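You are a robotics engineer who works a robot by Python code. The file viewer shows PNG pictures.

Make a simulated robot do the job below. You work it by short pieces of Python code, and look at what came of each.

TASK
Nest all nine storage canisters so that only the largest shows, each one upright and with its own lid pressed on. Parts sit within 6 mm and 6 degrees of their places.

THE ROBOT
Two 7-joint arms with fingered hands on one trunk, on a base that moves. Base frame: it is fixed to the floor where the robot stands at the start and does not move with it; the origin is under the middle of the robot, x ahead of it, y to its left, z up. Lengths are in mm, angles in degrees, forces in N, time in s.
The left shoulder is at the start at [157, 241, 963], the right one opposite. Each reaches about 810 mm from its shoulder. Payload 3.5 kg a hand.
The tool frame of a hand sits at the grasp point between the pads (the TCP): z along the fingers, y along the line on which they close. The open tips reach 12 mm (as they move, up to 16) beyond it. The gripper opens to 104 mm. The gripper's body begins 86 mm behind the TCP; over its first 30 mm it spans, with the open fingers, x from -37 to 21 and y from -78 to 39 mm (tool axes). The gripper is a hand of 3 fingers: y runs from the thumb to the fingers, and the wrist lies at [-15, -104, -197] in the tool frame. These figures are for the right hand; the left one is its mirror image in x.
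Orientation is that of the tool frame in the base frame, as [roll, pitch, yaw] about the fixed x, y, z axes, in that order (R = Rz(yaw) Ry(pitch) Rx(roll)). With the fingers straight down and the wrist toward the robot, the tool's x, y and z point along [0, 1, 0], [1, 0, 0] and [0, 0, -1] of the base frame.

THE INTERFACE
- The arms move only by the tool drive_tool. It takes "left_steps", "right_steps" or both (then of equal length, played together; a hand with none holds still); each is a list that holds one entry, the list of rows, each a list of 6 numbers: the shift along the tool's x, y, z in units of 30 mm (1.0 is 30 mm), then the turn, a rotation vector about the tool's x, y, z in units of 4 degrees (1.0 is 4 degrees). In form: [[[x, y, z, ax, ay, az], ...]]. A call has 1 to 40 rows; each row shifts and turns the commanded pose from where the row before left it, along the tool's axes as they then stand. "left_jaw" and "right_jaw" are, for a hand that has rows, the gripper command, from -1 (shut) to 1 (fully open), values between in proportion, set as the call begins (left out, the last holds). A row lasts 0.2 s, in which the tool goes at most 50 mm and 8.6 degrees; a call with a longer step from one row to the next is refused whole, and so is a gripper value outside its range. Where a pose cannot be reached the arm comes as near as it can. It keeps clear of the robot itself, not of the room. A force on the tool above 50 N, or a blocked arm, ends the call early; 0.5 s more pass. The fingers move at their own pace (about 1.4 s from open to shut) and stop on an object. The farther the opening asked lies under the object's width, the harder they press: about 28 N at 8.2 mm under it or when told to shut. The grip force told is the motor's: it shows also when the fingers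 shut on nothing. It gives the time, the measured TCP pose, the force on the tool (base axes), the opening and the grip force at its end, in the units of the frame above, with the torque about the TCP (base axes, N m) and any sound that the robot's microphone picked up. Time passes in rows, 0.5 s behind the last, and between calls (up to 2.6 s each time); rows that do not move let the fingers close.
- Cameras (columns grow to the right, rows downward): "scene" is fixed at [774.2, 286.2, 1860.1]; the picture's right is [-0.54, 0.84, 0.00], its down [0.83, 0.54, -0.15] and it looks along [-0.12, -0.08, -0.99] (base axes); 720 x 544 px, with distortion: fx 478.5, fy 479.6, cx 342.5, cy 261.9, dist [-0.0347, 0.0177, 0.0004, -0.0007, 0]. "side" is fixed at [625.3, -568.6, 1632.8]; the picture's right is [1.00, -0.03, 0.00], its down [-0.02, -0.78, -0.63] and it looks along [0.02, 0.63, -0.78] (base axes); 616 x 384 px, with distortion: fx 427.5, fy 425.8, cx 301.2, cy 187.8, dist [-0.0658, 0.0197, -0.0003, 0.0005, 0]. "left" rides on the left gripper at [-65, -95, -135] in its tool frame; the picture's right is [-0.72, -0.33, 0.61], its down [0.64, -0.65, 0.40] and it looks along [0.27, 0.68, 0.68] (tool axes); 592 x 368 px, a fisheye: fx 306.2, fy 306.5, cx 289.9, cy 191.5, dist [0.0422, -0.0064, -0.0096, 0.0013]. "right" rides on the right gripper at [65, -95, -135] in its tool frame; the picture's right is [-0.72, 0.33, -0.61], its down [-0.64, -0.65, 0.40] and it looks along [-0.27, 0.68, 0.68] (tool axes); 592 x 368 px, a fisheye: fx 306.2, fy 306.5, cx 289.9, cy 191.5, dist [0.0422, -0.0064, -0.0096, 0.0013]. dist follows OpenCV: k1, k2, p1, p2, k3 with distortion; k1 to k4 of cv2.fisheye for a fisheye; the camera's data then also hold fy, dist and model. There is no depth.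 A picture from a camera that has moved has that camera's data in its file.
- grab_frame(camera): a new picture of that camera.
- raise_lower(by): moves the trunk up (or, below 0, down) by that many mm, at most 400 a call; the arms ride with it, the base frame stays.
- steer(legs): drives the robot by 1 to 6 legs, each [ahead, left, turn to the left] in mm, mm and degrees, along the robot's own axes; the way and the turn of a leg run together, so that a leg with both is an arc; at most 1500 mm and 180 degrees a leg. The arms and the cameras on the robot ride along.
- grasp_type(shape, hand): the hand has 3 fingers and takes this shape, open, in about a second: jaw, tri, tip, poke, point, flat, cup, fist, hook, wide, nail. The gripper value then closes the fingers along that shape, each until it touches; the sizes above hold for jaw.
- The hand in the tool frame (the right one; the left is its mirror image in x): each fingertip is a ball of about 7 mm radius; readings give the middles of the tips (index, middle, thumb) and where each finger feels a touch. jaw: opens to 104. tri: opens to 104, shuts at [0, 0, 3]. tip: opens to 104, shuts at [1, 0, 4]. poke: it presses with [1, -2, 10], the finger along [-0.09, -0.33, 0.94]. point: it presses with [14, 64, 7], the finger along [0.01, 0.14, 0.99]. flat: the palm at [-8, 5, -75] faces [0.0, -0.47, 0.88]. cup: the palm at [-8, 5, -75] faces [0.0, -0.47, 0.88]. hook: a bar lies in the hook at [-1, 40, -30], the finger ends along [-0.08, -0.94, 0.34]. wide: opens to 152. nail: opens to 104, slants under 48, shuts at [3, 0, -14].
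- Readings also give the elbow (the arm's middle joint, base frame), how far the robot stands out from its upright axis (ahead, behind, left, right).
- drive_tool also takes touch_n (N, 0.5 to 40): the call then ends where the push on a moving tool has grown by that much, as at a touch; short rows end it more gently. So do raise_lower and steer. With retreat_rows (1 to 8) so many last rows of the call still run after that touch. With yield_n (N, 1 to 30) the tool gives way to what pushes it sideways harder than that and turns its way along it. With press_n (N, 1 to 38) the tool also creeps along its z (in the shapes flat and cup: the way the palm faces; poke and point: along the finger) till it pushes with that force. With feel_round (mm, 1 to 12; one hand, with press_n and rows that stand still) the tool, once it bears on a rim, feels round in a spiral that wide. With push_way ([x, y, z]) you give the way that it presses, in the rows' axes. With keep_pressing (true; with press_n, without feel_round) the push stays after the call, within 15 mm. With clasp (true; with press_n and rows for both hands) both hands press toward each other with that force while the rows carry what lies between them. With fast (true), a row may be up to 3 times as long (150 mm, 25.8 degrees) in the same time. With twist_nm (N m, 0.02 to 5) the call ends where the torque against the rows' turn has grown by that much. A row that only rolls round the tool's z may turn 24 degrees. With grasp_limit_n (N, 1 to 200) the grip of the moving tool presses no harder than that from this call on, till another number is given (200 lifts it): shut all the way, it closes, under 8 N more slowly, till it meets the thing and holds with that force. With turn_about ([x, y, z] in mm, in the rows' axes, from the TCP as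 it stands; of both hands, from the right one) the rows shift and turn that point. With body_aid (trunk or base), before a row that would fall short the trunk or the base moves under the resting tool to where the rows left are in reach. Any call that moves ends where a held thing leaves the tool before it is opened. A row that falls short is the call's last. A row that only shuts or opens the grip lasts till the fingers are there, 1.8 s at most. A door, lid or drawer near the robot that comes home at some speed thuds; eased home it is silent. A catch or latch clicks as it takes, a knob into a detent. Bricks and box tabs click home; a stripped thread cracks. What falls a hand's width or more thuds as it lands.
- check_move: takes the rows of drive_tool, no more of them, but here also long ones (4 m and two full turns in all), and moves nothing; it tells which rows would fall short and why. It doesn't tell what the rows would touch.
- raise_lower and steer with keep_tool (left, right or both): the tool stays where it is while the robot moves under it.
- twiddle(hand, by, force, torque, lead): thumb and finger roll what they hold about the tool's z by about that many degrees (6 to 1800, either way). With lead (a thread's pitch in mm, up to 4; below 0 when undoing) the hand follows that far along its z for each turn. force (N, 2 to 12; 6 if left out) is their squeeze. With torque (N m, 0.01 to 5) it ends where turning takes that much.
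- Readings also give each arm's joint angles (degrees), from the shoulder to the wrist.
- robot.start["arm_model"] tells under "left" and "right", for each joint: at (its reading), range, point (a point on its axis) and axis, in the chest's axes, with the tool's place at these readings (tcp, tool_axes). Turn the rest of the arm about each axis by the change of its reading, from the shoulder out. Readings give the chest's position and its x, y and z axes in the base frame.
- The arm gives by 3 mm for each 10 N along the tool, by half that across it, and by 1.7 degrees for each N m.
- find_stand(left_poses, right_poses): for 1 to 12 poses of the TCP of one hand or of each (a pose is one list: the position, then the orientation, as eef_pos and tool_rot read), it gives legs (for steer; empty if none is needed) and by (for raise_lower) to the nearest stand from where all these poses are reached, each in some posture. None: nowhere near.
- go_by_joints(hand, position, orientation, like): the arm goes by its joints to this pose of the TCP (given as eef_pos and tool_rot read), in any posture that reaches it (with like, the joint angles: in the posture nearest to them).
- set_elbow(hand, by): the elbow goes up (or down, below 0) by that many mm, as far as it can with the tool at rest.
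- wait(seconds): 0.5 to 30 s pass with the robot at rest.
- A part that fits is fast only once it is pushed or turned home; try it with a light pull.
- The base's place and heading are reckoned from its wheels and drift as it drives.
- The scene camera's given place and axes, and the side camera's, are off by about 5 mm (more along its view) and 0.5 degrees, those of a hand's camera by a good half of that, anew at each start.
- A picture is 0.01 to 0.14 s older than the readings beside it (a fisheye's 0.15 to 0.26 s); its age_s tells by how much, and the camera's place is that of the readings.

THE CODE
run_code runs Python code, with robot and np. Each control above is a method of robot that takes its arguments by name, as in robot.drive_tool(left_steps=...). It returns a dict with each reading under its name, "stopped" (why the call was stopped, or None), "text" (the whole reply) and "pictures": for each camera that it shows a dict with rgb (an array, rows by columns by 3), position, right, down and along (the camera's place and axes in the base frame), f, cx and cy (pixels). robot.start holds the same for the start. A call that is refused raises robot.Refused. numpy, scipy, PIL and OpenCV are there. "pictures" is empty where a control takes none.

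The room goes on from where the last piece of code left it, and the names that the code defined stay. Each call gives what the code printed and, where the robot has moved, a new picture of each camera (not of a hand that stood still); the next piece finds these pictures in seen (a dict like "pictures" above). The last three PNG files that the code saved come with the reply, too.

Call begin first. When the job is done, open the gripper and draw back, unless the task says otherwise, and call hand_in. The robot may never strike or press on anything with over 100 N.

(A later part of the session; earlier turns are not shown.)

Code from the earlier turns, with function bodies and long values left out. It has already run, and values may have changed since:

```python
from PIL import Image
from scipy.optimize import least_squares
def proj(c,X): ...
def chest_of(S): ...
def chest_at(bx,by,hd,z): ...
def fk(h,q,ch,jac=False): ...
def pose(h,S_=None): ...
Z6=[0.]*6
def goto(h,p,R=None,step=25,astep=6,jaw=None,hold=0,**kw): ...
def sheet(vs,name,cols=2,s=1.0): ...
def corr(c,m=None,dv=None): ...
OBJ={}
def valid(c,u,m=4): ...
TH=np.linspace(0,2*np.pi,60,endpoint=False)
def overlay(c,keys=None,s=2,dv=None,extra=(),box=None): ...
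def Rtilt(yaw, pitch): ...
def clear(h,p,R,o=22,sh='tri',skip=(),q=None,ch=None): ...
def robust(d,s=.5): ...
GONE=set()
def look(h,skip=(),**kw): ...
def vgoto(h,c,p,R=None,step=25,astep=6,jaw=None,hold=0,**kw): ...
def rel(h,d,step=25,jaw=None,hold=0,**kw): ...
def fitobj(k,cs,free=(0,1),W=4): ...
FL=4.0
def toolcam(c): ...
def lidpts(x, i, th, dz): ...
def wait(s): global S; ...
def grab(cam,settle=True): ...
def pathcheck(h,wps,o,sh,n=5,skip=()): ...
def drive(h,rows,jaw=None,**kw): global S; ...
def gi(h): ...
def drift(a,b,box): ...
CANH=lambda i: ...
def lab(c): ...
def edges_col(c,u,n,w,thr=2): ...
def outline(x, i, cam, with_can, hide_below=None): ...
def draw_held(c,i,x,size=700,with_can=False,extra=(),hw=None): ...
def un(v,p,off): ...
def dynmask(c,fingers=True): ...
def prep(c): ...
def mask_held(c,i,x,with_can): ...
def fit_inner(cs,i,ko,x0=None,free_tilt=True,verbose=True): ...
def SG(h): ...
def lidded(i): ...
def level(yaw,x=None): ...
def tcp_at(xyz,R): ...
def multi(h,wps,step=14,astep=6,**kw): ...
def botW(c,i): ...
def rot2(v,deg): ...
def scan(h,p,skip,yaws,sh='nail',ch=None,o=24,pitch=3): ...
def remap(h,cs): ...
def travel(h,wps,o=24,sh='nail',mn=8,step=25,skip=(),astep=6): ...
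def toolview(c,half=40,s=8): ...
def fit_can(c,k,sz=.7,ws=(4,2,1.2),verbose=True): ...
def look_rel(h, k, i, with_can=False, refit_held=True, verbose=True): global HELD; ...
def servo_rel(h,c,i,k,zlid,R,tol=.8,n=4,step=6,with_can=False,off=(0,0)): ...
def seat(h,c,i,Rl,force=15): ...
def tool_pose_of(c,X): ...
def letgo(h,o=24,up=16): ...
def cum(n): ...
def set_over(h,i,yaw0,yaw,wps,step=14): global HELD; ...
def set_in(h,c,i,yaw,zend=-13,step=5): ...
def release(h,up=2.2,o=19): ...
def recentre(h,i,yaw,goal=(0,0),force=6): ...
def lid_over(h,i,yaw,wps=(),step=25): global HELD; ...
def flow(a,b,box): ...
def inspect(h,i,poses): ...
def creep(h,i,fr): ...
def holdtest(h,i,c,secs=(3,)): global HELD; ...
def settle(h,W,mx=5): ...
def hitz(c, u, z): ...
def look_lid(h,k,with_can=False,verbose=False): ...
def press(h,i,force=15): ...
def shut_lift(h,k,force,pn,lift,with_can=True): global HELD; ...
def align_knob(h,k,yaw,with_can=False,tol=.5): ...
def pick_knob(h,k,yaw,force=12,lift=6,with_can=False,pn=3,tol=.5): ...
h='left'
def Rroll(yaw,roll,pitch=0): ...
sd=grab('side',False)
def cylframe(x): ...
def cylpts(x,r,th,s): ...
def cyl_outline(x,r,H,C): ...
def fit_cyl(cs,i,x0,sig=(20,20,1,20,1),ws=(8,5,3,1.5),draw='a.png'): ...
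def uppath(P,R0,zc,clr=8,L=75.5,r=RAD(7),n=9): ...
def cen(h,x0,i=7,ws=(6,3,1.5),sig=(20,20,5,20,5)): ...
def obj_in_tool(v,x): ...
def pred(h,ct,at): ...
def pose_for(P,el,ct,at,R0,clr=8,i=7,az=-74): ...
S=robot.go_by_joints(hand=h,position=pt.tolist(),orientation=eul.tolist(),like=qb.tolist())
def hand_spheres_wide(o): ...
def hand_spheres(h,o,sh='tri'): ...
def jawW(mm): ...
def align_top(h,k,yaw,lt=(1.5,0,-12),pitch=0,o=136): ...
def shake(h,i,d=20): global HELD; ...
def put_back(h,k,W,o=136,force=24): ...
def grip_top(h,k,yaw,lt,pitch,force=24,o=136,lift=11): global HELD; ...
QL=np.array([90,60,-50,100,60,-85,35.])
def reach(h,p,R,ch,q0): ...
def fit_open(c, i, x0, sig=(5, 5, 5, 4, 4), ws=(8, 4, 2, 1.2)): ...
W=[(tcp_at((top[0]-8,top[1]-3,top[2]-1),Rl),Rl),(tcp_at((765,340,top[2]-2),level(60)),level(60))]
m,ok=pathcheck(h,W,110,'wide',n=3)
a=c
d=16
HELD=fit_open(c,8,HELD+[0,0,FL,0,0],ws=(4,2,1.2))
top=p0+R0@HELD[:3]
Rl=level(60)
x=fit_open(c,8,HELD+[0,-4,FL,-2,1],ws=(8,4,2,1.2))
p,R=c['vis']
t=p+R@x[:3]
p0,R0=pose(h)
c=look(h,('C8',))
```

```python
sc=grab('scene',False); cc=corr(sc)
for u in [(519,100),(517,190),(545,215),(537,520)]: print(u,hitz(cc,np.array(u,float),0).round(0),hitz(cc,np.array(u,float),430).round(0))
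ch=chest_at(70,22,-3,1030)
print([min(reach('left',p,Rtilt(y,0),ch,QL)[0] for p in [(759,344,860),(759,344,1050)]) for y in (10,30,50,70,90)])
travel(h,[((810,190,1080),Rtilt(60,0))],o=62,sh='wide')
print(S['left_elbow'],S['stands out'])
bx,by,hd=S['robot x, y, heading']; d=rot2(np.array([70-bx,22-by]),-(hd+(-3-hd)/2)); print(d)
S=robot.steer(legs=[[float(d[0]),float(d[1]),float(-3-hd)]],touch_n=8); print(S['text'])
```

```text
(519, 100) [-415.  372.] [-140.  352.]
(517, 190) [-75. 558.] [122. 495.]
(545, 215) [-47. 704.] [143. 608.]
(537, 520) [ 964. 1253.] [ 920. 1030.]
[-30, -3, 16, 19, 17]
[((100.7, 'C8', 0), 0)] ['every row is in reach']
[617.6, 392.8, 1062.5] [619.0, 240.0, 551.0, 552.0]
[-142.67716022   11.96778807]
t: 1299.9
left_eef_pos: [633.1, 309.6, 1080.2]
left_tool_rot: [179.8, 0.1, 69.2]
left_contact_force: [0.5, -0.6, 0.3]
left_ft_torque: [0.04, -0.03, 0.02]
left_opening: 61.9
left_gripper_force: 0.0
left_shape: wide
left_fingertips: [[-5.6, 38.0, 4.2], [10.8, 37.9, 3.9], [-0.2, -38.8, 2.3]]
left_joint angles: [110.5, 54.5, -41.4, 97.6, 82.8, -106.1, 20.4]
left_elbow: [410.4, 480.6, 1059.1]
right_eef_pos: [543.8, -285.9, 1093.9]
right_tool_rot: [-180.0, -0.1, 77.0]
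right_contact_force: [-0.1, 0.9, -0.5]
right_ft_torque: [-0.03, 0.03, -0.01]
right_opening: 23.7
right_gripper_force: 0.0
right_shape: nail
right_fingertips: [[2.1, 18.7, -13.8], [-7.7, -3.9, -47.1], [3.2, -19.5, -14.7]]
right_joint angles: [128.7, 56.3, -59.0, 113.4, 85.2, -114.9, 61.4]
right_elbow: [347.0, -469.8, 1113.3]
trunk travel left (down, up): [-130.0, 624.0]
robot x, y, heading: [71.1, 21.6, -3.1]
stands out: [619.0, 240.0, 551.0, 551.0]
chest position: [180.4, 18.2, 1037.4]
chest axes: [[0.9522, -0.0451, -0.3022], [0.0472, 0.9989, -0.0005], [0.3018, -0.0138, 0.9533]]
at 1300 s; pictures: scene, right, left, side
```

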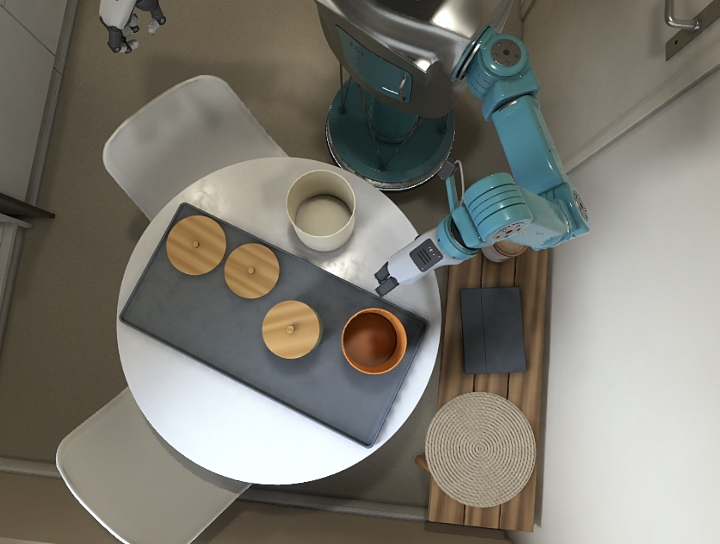

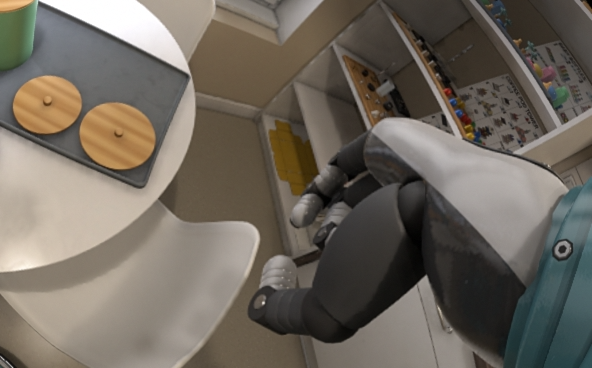

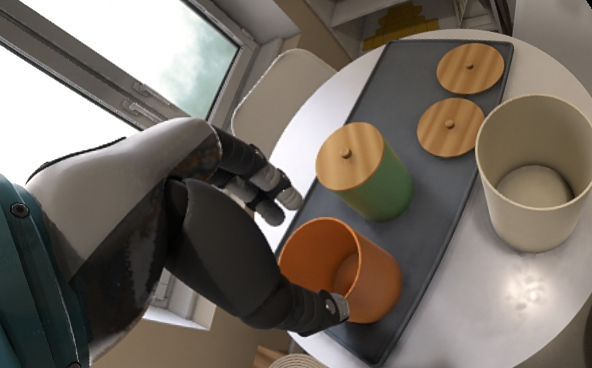

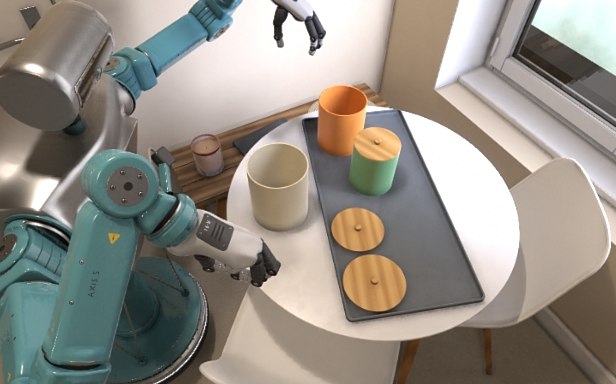

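```python
sdc=corr(sd); scc=corr(sc)
for nm,us,ud in [('handle tip',(668,0),(8,44)),('handle bend',(668,22),(33,38)),('plate',(697,24),(42,40))]:
    s=least_squares(lambda p:np.r_[proj(scc,p[None])[0]-us,proj(sdc,p[None])[0]-ud],[100,600,1000.]); print(nm,s.x.round(0),s.fun.round(1))
print('handle at z 1000/1050',hitz(scc,np.array([668,22.]),1000).round(0),hitz(scc,np.array([668,22.]),1050).round(0),hitz(scc,np.array([697,24.]),1050).round(0))
v1=grab('left'); 
c9=OBJ['C9'].copy(); GONE.add('C9'); remap('left',[v1]); GONE.discard('C9')
v1=look('left',('C9',)); 
travel(h,[((650,230,1040),Rtilt(45,0))],o=62,sh='wide'); v2=look('left',('C9',))
travel(h,[((600,150,1030),Rtilt(30,0))],o=62,sh='wide'); v3=look('left',('C9',))
OBJ['C9']=fitobj('C9',[v1,v2,v3],free=(0,1,2),W=6); print(fitobj('C9',[v1,v2,v3],free=(0,1,2,3,4),W=3))
for v in (v1,v2,v3): print(fit_can(v,'C9'))
sheet([overlay(v,[k for k in OBJ if k not in GONE],dv=v['dv']) for v in (v2,v3)],'a.png',1)
```

```text
handle tip [-138.  469.  999.] [ 1.7 -3.8  5.2  2.9]
handle bend [ -80.  490. 1007.] [ 0.7 -1.5  2.1  1.1]
plate [-116.  549.  983.] [-2.4  5.2 -7.6 -4.1]
handle at z 1000/1050 [-83. 492.] [-34. 480.] [-60. 528.]
  loc ['C8', 'L7', 'L8', 'L9'] med 0.09 dv [-1.13  0.04  0.24 -0.09 -0.03 -0.02] tcp [ 632.9  309.3 1081.2] [179.8   0.1  69.1] read [ 633.3  308.7 1080.9]
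map shift [-0.92  0.03  0.08] rms 0.0 dz -0.65
  loc ['C8', 'L7', 'L8', 'L9'] med 0.09 dv [-0.3   0.05 -0.29 -0.05 -0.    0.04] tcp [ 632.  309. 1081.] [179.8   0.1  69.2] read [ 633.3  308.8 1080.9]
[((138.2, 'C9', 0), 0)] ['every row is in reach']
  loc ['L7', 'L8', 'L9'] med 0.09 dv [ 0.71 -0.02 -0.21 -0.05 -0.09  0.06] tcp [ 648.9  230.7 1040.8] [-179.9   -0.1   44.9] read [ 648.4  230.2 1041. ]
[((113.5, 'C9', 0), 0)] ['every row is in reach']
  loc ['L8', 'L9'] med 0.12 dv [-0.38 -0.07 -0.46 -0.05  0.09 -0.  ] tcp [ 601.6  151.  1029.7] [179.8   0.2  29.9] read [ 600.9  150.6 1029.7]
  fit C9 [583.77  99.55 902.41  69.47  71.79] was [583.52 100.01 903.02] n 330 med 0.23
  fit C9 [583.56 100.12 903.47  69.07  71.57] was [583.77  99.55 902.41] n 330 med 0.21
[583.55743648 100.11593318 903.47104432  69.06902206  71.57305587]
  can C9 moved [-0.58  0.09  0.08] n 223 93 med 0.18
[583.19707483  99.64486903 902.48764814]
  can C9 moved [-0.33  0.14  0.19] n 252 117 med 0.24
[583.44663169  99.68730012 902.59959086]
  can C9 moved [ 0.49 -0.12 -0.17] n 226 119 med 0.14
[584.2616886   99.42740417 902.23428515]
at 1305 s; pictures: scene, left, side, a.png
```

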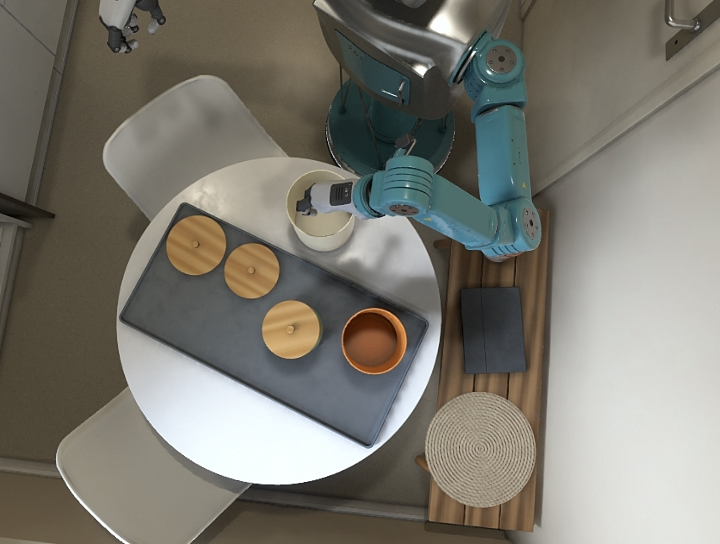

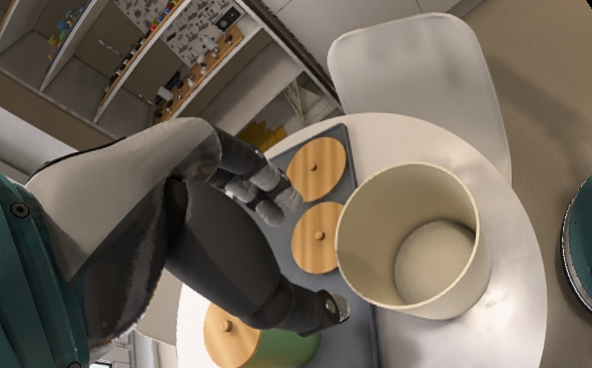

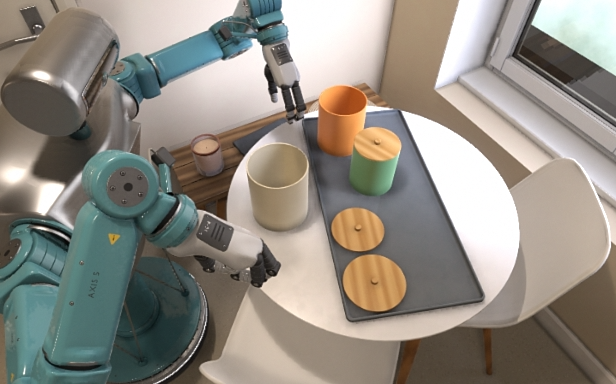

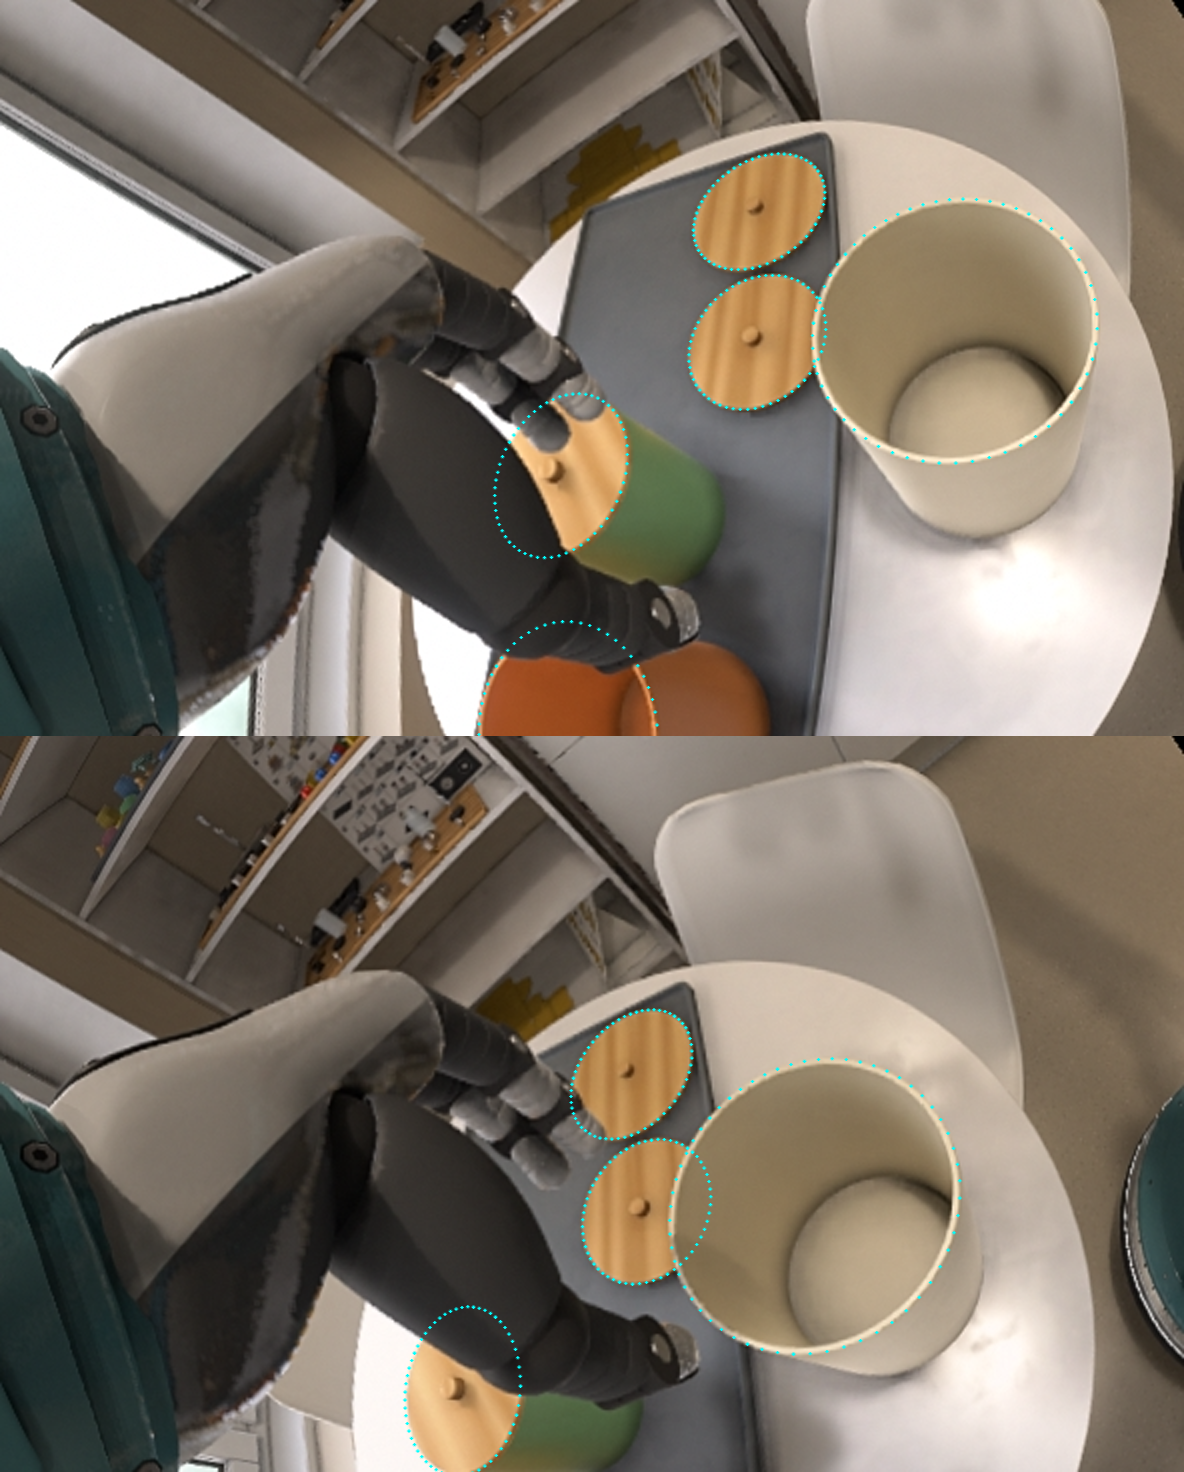

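```python
OBJ['C9'][:3]=(583.7,99.7,902.7)
_clear=clear
def clear(h,p,R,o=22,sh='tri',skip=(),q=None,ch=None):
    sk=tuple(k for k in skip if not (k=='C7' and 'L7' not in GONE and 'ign7' not in skip))
    d=_clear(h,p,R,o,sh,sk,q,ch) if any(k[0]=='C' and k not in sk for k in OBJ) else (999.,'-')
    if q is not None:
        J=fk(h,q,ch)[2]; w=min((np.array(J[k][:2])-[-75,558])@[.48,-.877] for k in (3,4,5))-65
        d=min(d,(round(float(w),1),'wall'))
    return d
o=OBJ['C8']; yaw=62; R=Rtilt(yaw,0)
travel(h,[((700,290,1030),Rtilt(55,0)),((o[0]-5,o[1]+20,965),R)],o=62,sh='wide')
c=look(h,('C8',)); OBJ['C8']=fitobj('C8',[c],W=4); o=OBJ['C8']
vgoto(h,c,o[:3]-R@[3,6,0]+[0,0,30],R,step=8,touch_n=2); assert not S['stopped']
c=look(h,('C8',)); x=fit_can(c,'C8'); c['vis']=(c['vis'][0]+o[:3]-x,c['vis'][1])
vgoto(h,c,o[:3]-R@[3,6,0]+[0,0,-28],R,step=4,touch_n=1.5); gi(h); assert not S['stopped']
for o_ in (80,94,106,117):
    drive(h,[Z6]*3,jaw=jawW(o_)); gi(h)
rel(h,(0,0,9),step=1.5); wait(.5); gi(h); GONE.add('C8')
c=look(h,verbose=False); HELD=fit_open(c,8,[5,12,-30,2,-1])
Image.fromarray(draw_held(c,8,HELD,800,True)).save('a.png')
```

```text
[((114.9, 'C9', 0), 0), ((62.1, 'C8', 0), 0)] ['every row is in reach']
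  loc ['L7', 'L8', 'L9'] med 0.1 dv [ 0.12  0.58 -0.78 -0.12 -0.16  0.02] tcp [750.6 362.5 963.1] [180.    0.3  61.7] read [751.6 362.1 963.8]
  fit C8 [757.98 343.89 889.36  62.7   65.15] was [758.01 344.21 889.36] n 101 med 0.13
  loc ['L7', 'L8', 'L9'] med 0.13 dv [-0.06  1.01 -0.26 -0.04 -0.07  0.06] tcp [751.7 343.4 921. ] [-179.9   -0.1   62. ] read [753.1 344.1 922.2]
  can C8 moved [-1.2  -0.03  0.14] n 234 38 med 0.19
   t 1315.1 z 860.1 open 61.9 grip 0.1 tips [[-5.6, 38.0, 4.2], [10.8, 37.9, 3.9], [-0.2, -38.8, 2.3]] touch None F [0.7, 0.1, 0.2]
   t 1316.6 z 860.6 open 72.9 grip 0.1 tips [[-6.2, 41.4, 4.1], [11.0, 43.9, 3.9], [0.0, -41.1, 3.9]] touch None F [0.03, -0.05, 0.04]
   t 1318.1 z 860.6 open 100.2 grip 0.1 tips [[-5.8, 54.8, 4.2], [10.9, 49.2, 5.1], [1.0, -48.0, 4.2]] touch [None, [12.5, 67.4, -30.1], [1.0, -56.0, -18.5]] F [-0.15, -0.03, -0.3]
   t 1319.4 z 860.0 open 97.4 grip 0.0 tips [[-6.4, 58.9, 2.8], [10.9, 54.2, 5.2], [1.3, -47.6, 4.8]] touch [None, [11.9, 68.4, -27.9], [-3.1, -55.0, 2.9]] F [-0.3, 0.19, -0.77]
   t 1325.3 z 861.6 open 104.6 grip 0.0 tips [[-6.5, 64.5, -1.7], [10.8, 62.5, 2.1], [0.9, -44.9, 5.3]] touch [[-9.5, 70.9, 3.7], [12.8, 74.4, -14.0], [0.0, -51.8, 3.3]] F [0.03, -0.06, -1.3]
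   t 1327.5 z 869.5 open 106.6 grip 0.0 tips [[-6.4, 63.1, -1.3], [10.5, 63.4, 1.8], [1.8, -49.1, 3.9]] touch [[-8.5, 69.0, 4.3], [10.3, 74.8, -13.4], [-0.7, -56.1, 2.8]] F [-0.09, 0.23, -1.71]
  open can (as lid top) [  4.74  13.49 -34.89  10.07  -1.58] bottom [  0.4 -13.9 119.5] n 98 med 0.08
at 1328 s; pictures: scene, left, side, a.png
```

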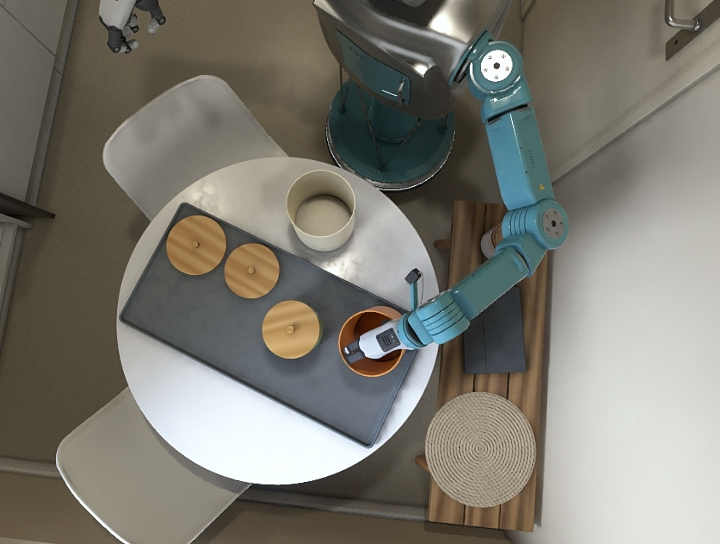

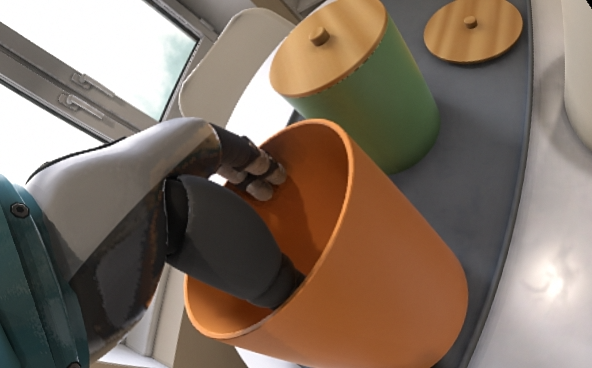

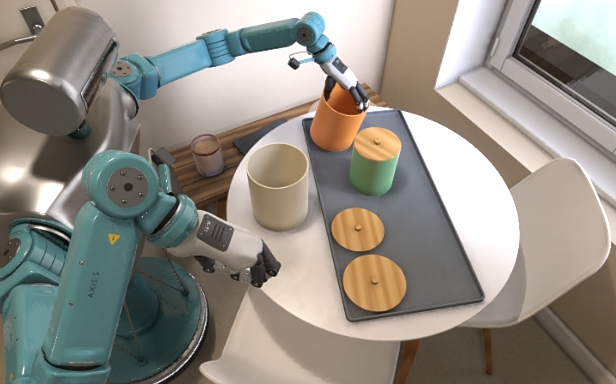

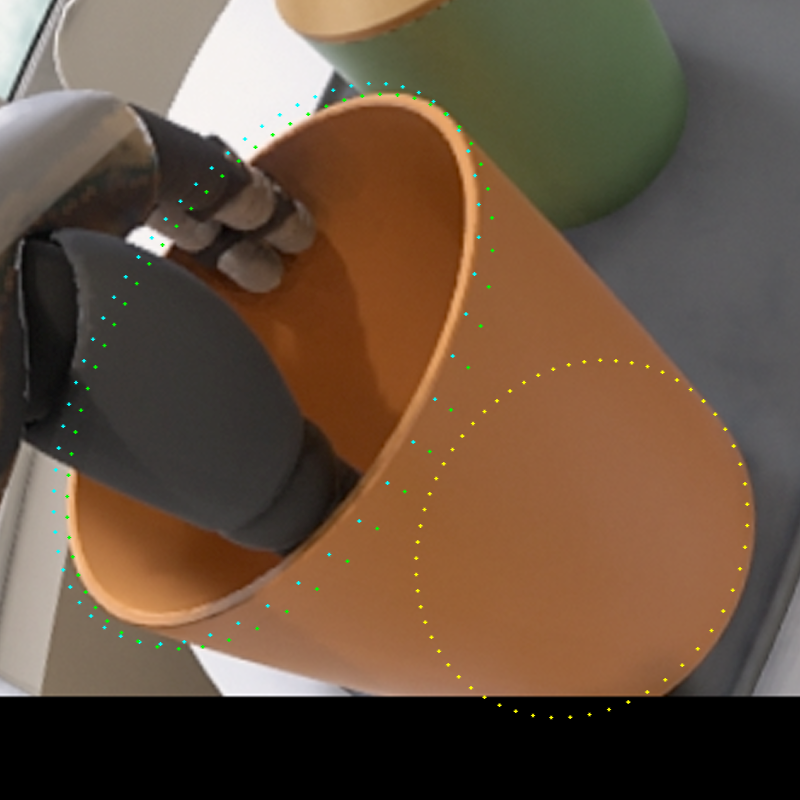

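```python
c=look(h,verbose=False); HELD=fit_open(c,8,[5,18,-30,15,-1],ws=(10,8,4,2,1.2),sig=(8,8,5,6,4)); a=c; A_=draw_held(c,8,HELD,600,True)
p0,R0=pose(h); bot=p0+R0@lidpts(HELD,8,TH,FL+CANH(8)).mean(0); print('bottom',bot.round(1),'lowest',(p0+lidpts(HELD,8,TH,FL+CANH(8))@R0.T)[:,2].min().round(1))
Image.fromarray(A_).save('a.png'); gi(h)
```

```text
open can (as lid top) [  3.89  19.65 -33.34  14.61  -0.4 ] bottom [  2.8 -19.9 118.4] n 147 med 0.08
bottom [734.8 358.6 751.9] lowest 735.4
   t 1330.5 z 870.3 open 106.2 grip 0.1 tips [[-4.9, 64.0, -0.9], [10.5, 62.5, 1.5], [0.0, -48.7, 4.5]] touch [[-8.9, 70.0, 4.3], [11.7, 75.2, -13.1], [-1.3, -55.5, 1.7]] F [-0.65, 0.46, 1.12]
at 1331 s; pictures: scene, side, a.png
```

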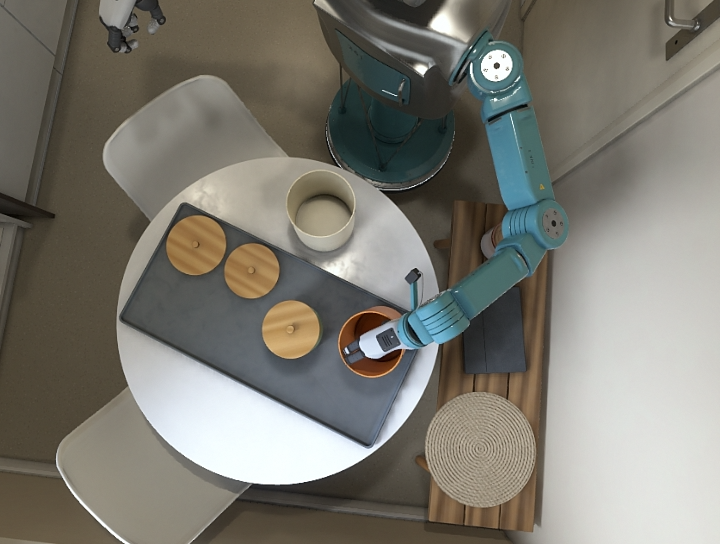

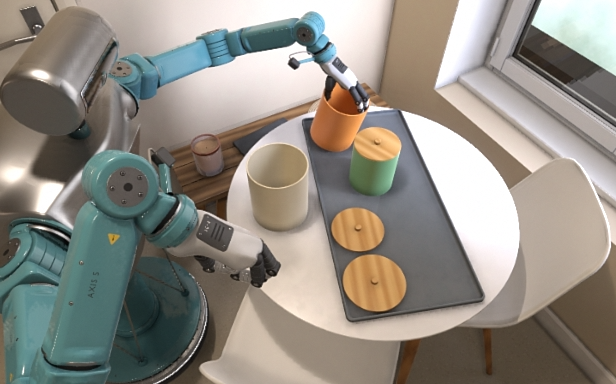

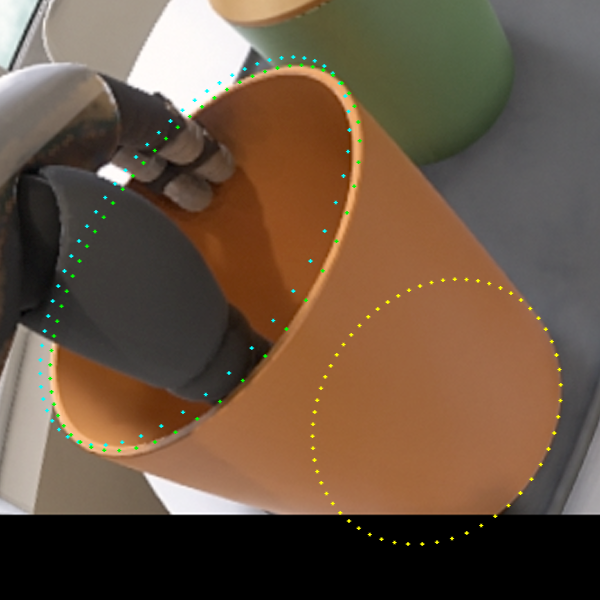

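```python
drive(h,[Z6]*2,jaw=jawW(104)); gi(h)
p0,R0=pose(h); goto(h,p0+R0@[0,-10,8],R0,step=1.5,jaw=jawW(98),touch_n=6); gi(h)
p0,R0=pose(h); goto(h,p0+R0@[0,-10,2],R0,step=1.5,jaw=jawW(90),touch_n=6); gi(h)
for o_ in (78,62): drive(h,[Z6]*3,jaw=jawW(o_)); gi(h)
c=look(h,verbose=False); x=fit_open(c,8,[4,8,-28,0,0],ws=(12,8,4,2,1.2),sig=(10,10,5,4,4)); p,R=c['vis']; t=p+R@x[:3]; print(t)
Image.fromarray(draw_held(c,8,x,800,True)).save('a.png')
```

```text
t 1334.0 z 873.0 open 101.8 grip 0.1 tips [[-6.7, 59.0, 1.9], [11.5, 58.2, 5.2], [0.6, -52.7, 3.1]] touch [[-11.0, 64.5, 8.1], [13.4, 71.4, -10.2], [-5.8, -47.0, -44.0]] F [1.03, -0.76, 4.39]
   t 1336.3 z 864.4 open 95.9 grip 0.6 tips [[-5.9, 54.9, 4.4], [10.6, 53.8, 4.8], [0.1, -52.4, 3.4]] touch [None, [12.7, 67.6, -8.6], [-1.2, -55.4, -20.7]] F [-0.7, -0.1, 2.7]
   !! stopped in row 3 (left hand): the held thing left the tool; the commanded pose is now the measured one []
   t 1337.4 z 860.9 open 89.0 grip 0.0 tips [[-5.8, 52.3, 3.7], [11.2, 49.8, 3.6], [0.7, -46.7, 3.3]] touch [None, [10.3, 67.7, -29.9], [-1.6, -54.3, -18.4]] F [0.1, 0.8, -0.1]
   !! stopped in row 3 (left hand): the held thing left the tool; the commanded pose is now the measured one []
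   t 1338.7 z 860.9 open 79.4 grip 0.0 tips [[-6.0, 46.5, 4.0], [10.9, 45.3, 3.6], [0.5, -44.3, 3.6]] touch [None, [10.0, 67.0, -29.3], [-2.9, -55.9, -18.0]] F [0.38, 0.06, -0.05]
   t 1339.8 z 861.0 open 60.1 grip 0.2 tips [[-6.7, 38.0, 4.1], [11.4, 37.6, 4.2], [0.0, -37.2, 3.4]] touch None F [0.09, 0.35, -0.15]
  open can (as lid top) [  9.49   5.65 -32.21   0.33  -0.42] bottom [  8.3   4.7 124.6] n 184 med 0.13
[748.62422479 356.34413653 893.72882103]
at 1340 s; pictures: scene, left, side, a.png
```

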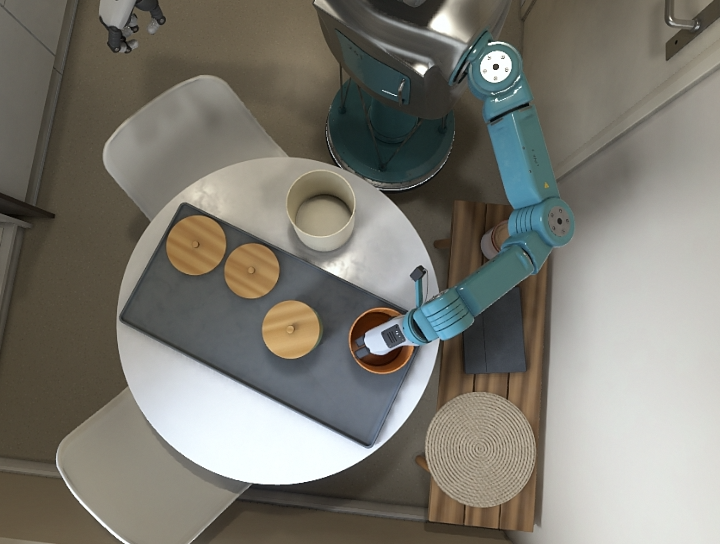

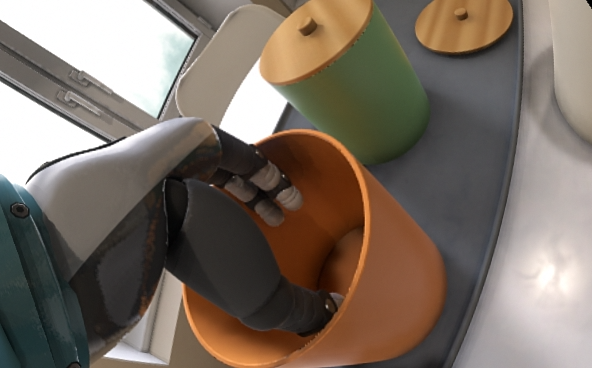

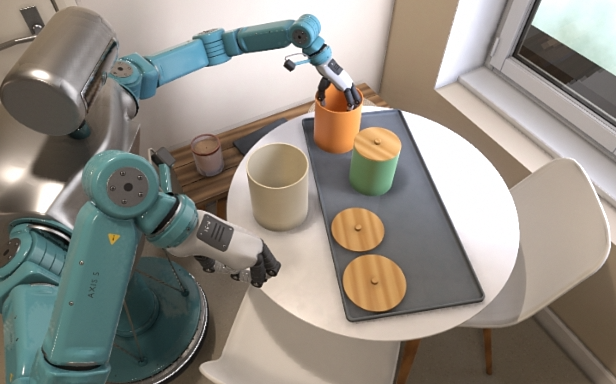

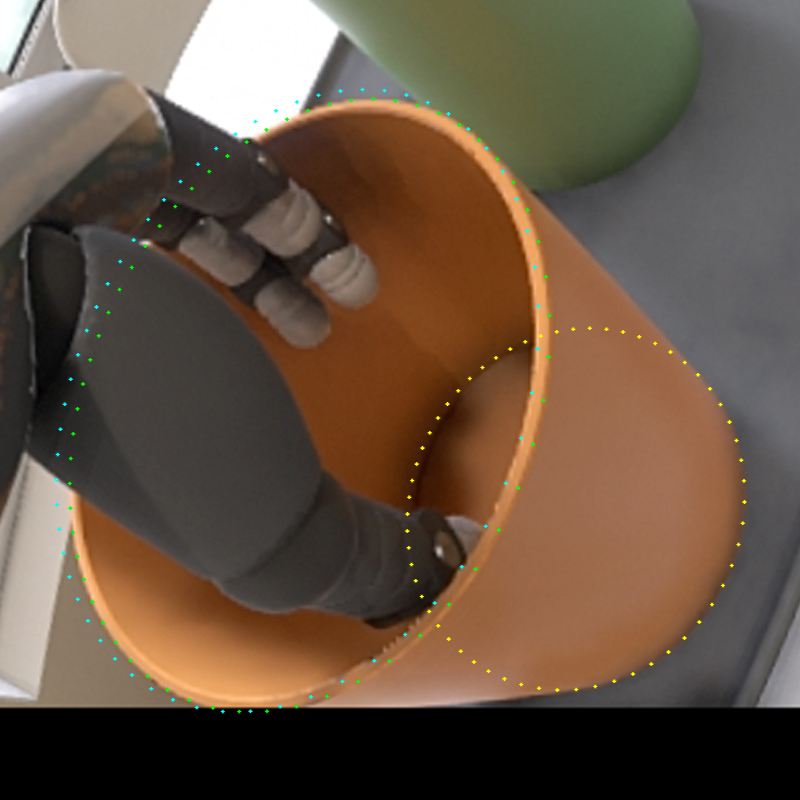

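```python
OBJ['C8'][:2]=t[:2]; o=OBJ['C8']; R=Rtilt(62,-5)
vgoto(h,c,o[:3]+[0,0,-28]-R@[3,8,0],R,step=2,astep=1,touch_n=2); gi(h)
for o_ in (80,94,105,113):
    drive(h,[Z6]*3,jaw=jawW(o_)); gi(h)
rel(h,(0,0,9),step=1.5); wait(.5); gi(h)
c=look(h,verbose=False); HELD=fit_open(c,8,[3,8,-29,-4,0],ws=(12,8,4,2,1.2)); a=c
def shake8(d=16):
    global HELD
    p0,R0=pose(h)
    multi(h,[(p0+np.array(v),R0) for v in [(0,-d,0),(0,-d,0),(0,0,0),(0,0,0),(d,0,0),(d,0,0),(0,0,0),(0,0,0),(0,0,d*.7),(0,0,d*.7),(0,0,0),(0,0,0)]],step=d+.1); gi(h)
    wait(3); c=look(h,verbose=False); gi(h); HELD=fit_open(c,8,HELD+[0,0,FL,0,0],ws=(8,4,2,1.2)); return c
if S['left_mean force'][2]<-1.5 and abs(HELD[3]+4)<5: c=shake8(); c=shake8()
sheet([draw_held(v,8,HELD,600,True) for v in (a,c)],'a.png',2)
```

```text
t 1341.6 z 861.4 open 62.0 grip 0.0 tips [[-6.7, 38.0, 4.1], [11.4, 37.6, 4.2], [0.5, -39.0, 2.7]] touch [None, [12.0, 66.2, -34.4], None] F [-0.1, 0.6, 1.3]
   t 1343.1 z 861.6 open 76.8 grip 5.8 tips [[-6.5, 43.5, 4.5], [10.8, 45.6, 4.9], [-0.1, -41.9, 4.1]] touch [None, [12.2, 67.1, -34.9], None] F [-0.16, 0.06, 0.2]
   t 1344.6 z 863.3 open 102.7 grip 15.4 tips [[-5.9, 53.8, 3.3], [10.6, 48.5, 6.1], [0.9, -45.5, 4.7]] touch [None, [12.3, 67.2, -34.5], [-2.2, -53.8, 3.4]] F [-0.22, 0.06, 0.36]
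   t 1346.7 z 863.2 open 95.9 grip 0.0 tips [[-5.8, 54.8, 4.5], [9.9, 50.9, 6.1], [0.8, -45.2, 4.6]] touch [None, [12.4, 66.8, -34.1], [-3.0, -53.1, 4.1]] F [0.05, 0.01, 0.04]
   t 1352.2 z 861.6 open 104.0 grip 0.1 tips [[-5.5, 62.8, 0.1], [11.5, 58.8, 2.7], [-1.1, -39.8, 5.6]] touch [None, [12.5, 72.2, -35.2], [-4.2, -47.0, 7.8]] F [-0.3, 0.14, 0.05]
   t 1354.4 z 871.0 open 104.2 grip 0.0 tips [[-5.5, 62.8, 0.1], [11.0, 59.7, 2.5], [-0.1, -40.6, 6.3]] touch [None, [11.6, 72.3, -34.4], [-4.8, -47.9, 7.4]] F [-0.47, -0.02, -1.81]
  open can (as lid top) [  4.32  12.31 -34.37  -3.53  -0.69] bottom [  2.4  22.  122.2] n 212 med 0.08
   t 1358.3 z 870.4 open 103.5 grip 0.0 tips [[-5.5, 62.8, 0.1], [10.2, 59.8, 5.2], [-0.7, -44.1, 5.3]] touch [None, [12.3, 72.7, -14.1], [-4.6, -51.0, 3.2]] F [0.6, -0.1, -2.9]
   t 1361.8 z 870.5 open 103.8 grip 0.1 tips [[-5.5, 62.8, 0.1], [10.5, 58.7, 4.3], [1.0, -45.5, 5.3]] touch [None, [12.9, 70.8, -14.4], [-1.4, -52.7, 2.6]] F [0.3, 0.01, -2.24]
  open can (as lid top) [  4.63  19.16 -27.52   0.52   0.44] bottom [  5.8  17.7 129.3] n 154 med 0.14
   t 1365.2 z 870.6 open 103.6 grip 0.0 tips [[-5.5, 62.8, 0.1], [10.9, 58.0, 4.3], [1.2, -46.2, 5.1]] touch [None, [13.1, 70.7, -13.4], [-2.0, -53.1, 4.3]] F [-0.2, -0.9, -1.5]
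   t 1368.7 z 870.5 open 103.5 grip 0.0 tips [[-5.5, 62.8, 0.1], [11.5, 58.3, 4.3], [2.0, -46.7, 5.3]] touch [None, [12.9, 70.9, -13.0], [0.0, -53.3, 4.0]] F [0.02, 0.04, -1.89]
  open can (as lid top) [  3.25  20.7  -26.34   1.1    0.91] bottom [  5.7  17.7 130.5] n 149 med 0.15
at 1369 s; pictures: scene, left, side, a.png
```

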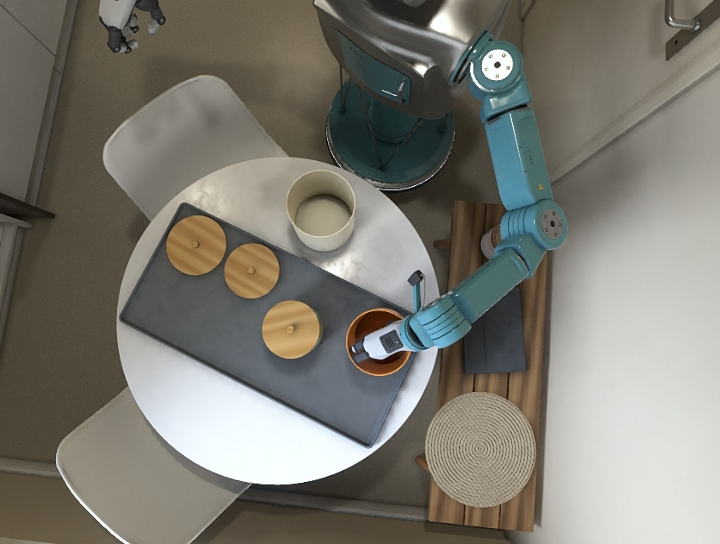

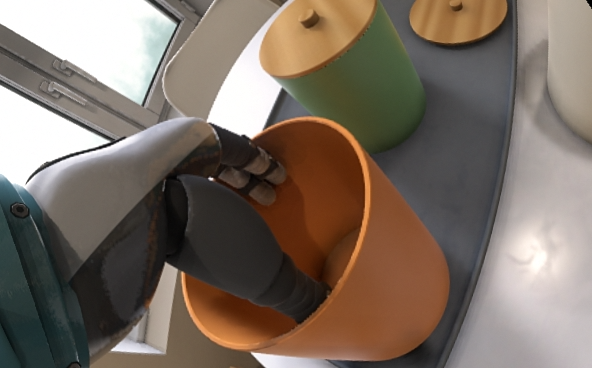

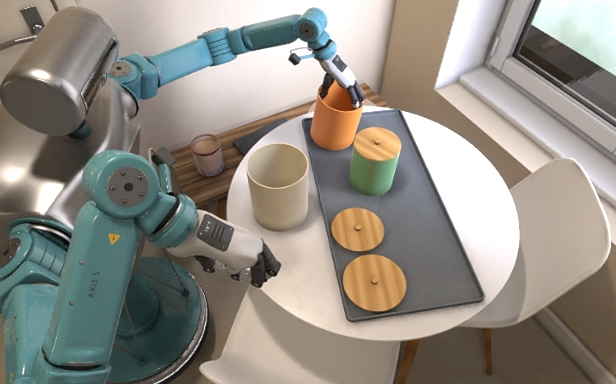

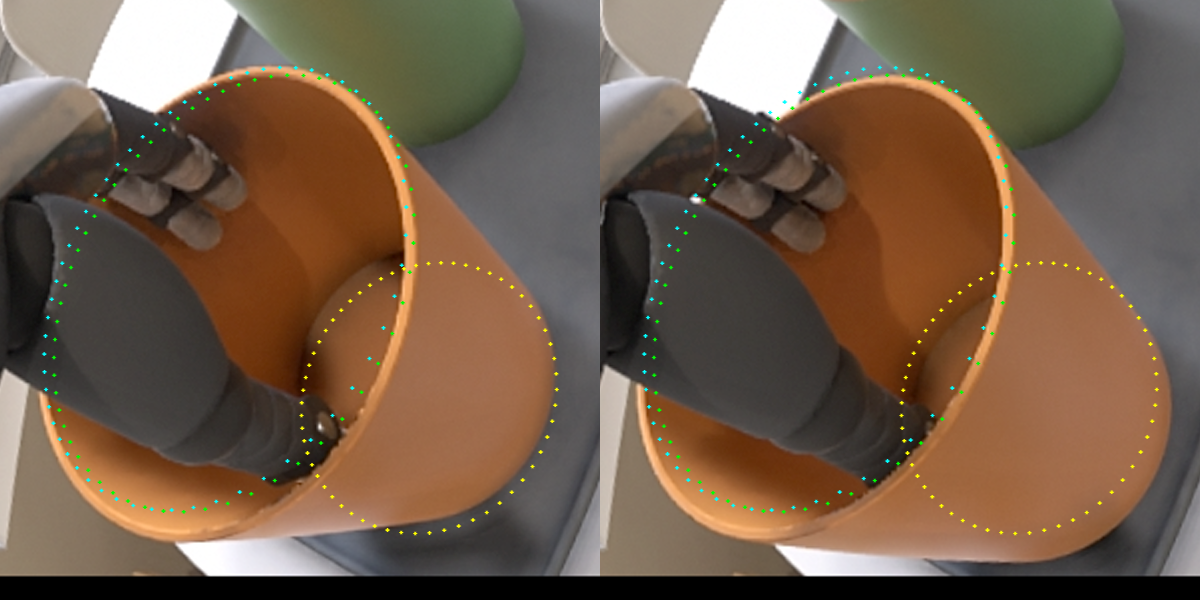

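```python
c=look(h,verbose=False); HELD=fit_open(c,8,[5,14,-30,3,-1],ws=(10,8,4,2,1.2))
p0,R0=pose(h); bot=p0+R0@lidpts(HELD,8,TH,FL+CANH(8)).mean(0); Rl=level(62); print(bot)
goto(h,np.r_[bot[:2]+[4,-6],742]-Rl@lidpts(HELD,8,TH,FL+CANH(8)).mean(0),Rl,step=2,astep=1,touch_n=2); gi(h)
rel(h,(0,0,-10),step=1,touch_n=1.5); gi(h); settle(h,2.1,mx=3)
for o_ in (96,80,62): drive(h,[Z6]*3,jaw=jawW(o_))
gi(h); c=look(h,verbose=False); x=fit_open(c,8,HELD+[0,-6,FL,0,0],ws=(10,8,4,2,1.2)); p,R=c['vis']; t=p+R@x[:3]; print(t)
OBJ['C8'][:2]=t[:2]; GONE.discard('C8')
p0,R0=pose(h); goto(h,p0+R0@[x[0]-2,x[1]-7,0],R0,step=2)
rel(h,(0,0,40),step=4,touch_n=1.5); gi(h); rel(h,(0,0,70),step=15)
c=look(h,('C8',)); OBJ['C8']=fitobj('C8',[c],W=8); OBJ['C8']=fitobj('C8',[c],W=3)
o=OBJ['C8']; o9=OBJ['C9']; ch=chest_of(S)
for side in (1,-1):
    for y in (20,35,50,65,80,95):
        R=Rtilt(y,0); d=R[:,1]*64*side; Rt=Rtilt(y,side*-12)
        print(side,y,[reach(h,p,R_,ch,QL)[0] for p,R_ in [(o[:3]+d-[0,0,14],R),(o[:3]+d+[0,0,170],Rt),(o9[:3]+d+[0,0,155],Rt),(o9[:3]+d+[0,0,10],Rt)]],clear(h,o[:3]+d-[0,0,14],R,30,'tri',tuple(GONE)+('C8',)))
```

```text
open can (as lid top) [  5.92  13.97 -32.75   6.22  -1.66] bottom [  1.4  -3.  123.1] n 171 med 0.13
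[729.82480856 366.07088469 748.30549095]
   t 1374.5 z 864.7 open 102.6 grip 0.0 tips [[-5.9, 62.6, 0.9], [11.0, 60.0, 2.2], [0.6, -46.6, 5.3]] touch [[-9.7, 68.4, 6.2], [13.1, 71.9, -11.9], [-1.7, -53.2, 3.0]] F [0.5, -0.6, -1.4]
   !! stopped in row 8 (left hand): the force on the tool changed by as much as was asked []
   t 1376.5 z 860.1 open 101.3 grip 0.1 tips [[-6.1, 61.9, 0.8], [11.0, 60.0, 2.2], [-0.4, -46.7, 4.6]] touch [[-10.0, 68.6, 4.4], [13.3, 71.3, -12.5], [-2.4, -54.0, 2.8]] F [-0.4, 0.2, 0.9]
  down 1.5 F [-0.6, -0.7, 1.6] z 860.0
   !! stopped in row 3 (left hand): the held thing left the tool; the commanded pose is now the measured one []
   !! stopped in row 3 (left hand): the held thing left the tool; the commanded pose is now the measured one []
   t 1381.2 z 859.9 open 58.7 grip 0.2 tips [[-6.0, 34.7, 3.5], [11.2, 37.0, 4.2], [0.1, -37.1, 2.9]] touch None F [0.15, -0.01, 0.23]
  open can (as lid top) [  8.22   8.03 -34.44   6.5   -1.68] bottom [  3.6  -9.7 121.3] n 149 med 0.11
[727.95508935 365.10680415 893.67466228]
   t 1385.3 z 898.7 open 61.7 grip 0.0 tips [[-6.5, 37.8, 3.9], [11.5, 37.8, 4.0], [0.3, -39.4, 2.9]] touch None F [0.4, -0.4, -0.2]
  loc ['C9', 'L7', 'L8', 'L9'] med 0.1 dv [-0.4   0.35  0.18  0.02 -0.1   0.04] tcp [724.4 364.9 969. ] [173.9  -1.3  62.2] read [725.3 365.3 970.2]
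  fit C8 [728.01 364.38 889.36  62.7   65.15] was [727.96 365.11 889.36] n 88 med 0.17
  fit C8 [728.01 364.38 889.36  62.7   65.15] was [728.01 364.38 889.36] n 88 med 0.17
1 20 [21, -11, 9, 20] (41.5, 'C7')
1 35 [29, -11, 7, 20] (40.7, 'C7')
1 50 [35, -10, 6, 18] (44.7, 'C7')
1 65 [39, -8, 4, 14] (59.2, 'C7')
1 80 [39, -6, 1, 9] (80.4, 'C7')
1 95 [36, -4, 1, 3] (104.7, 'C7')
-1 20 [14, -6, 23, 20] (161.5, 'C7')
-1 35 [25, 9, 23, 8] (162.6, 'C7')
-1 50 [37, 19, 15, -6] (158.5, 'C7')
-1 65 [44, 26, 11, -25] (153.2, 'C7')
-1 80 [35, 24, 1, -23] (147.0, 'C7')
-1 95 [30, 15, 1, 1] (135.1, 'C9')
at 1387 s; pictures: scene, left, side
```

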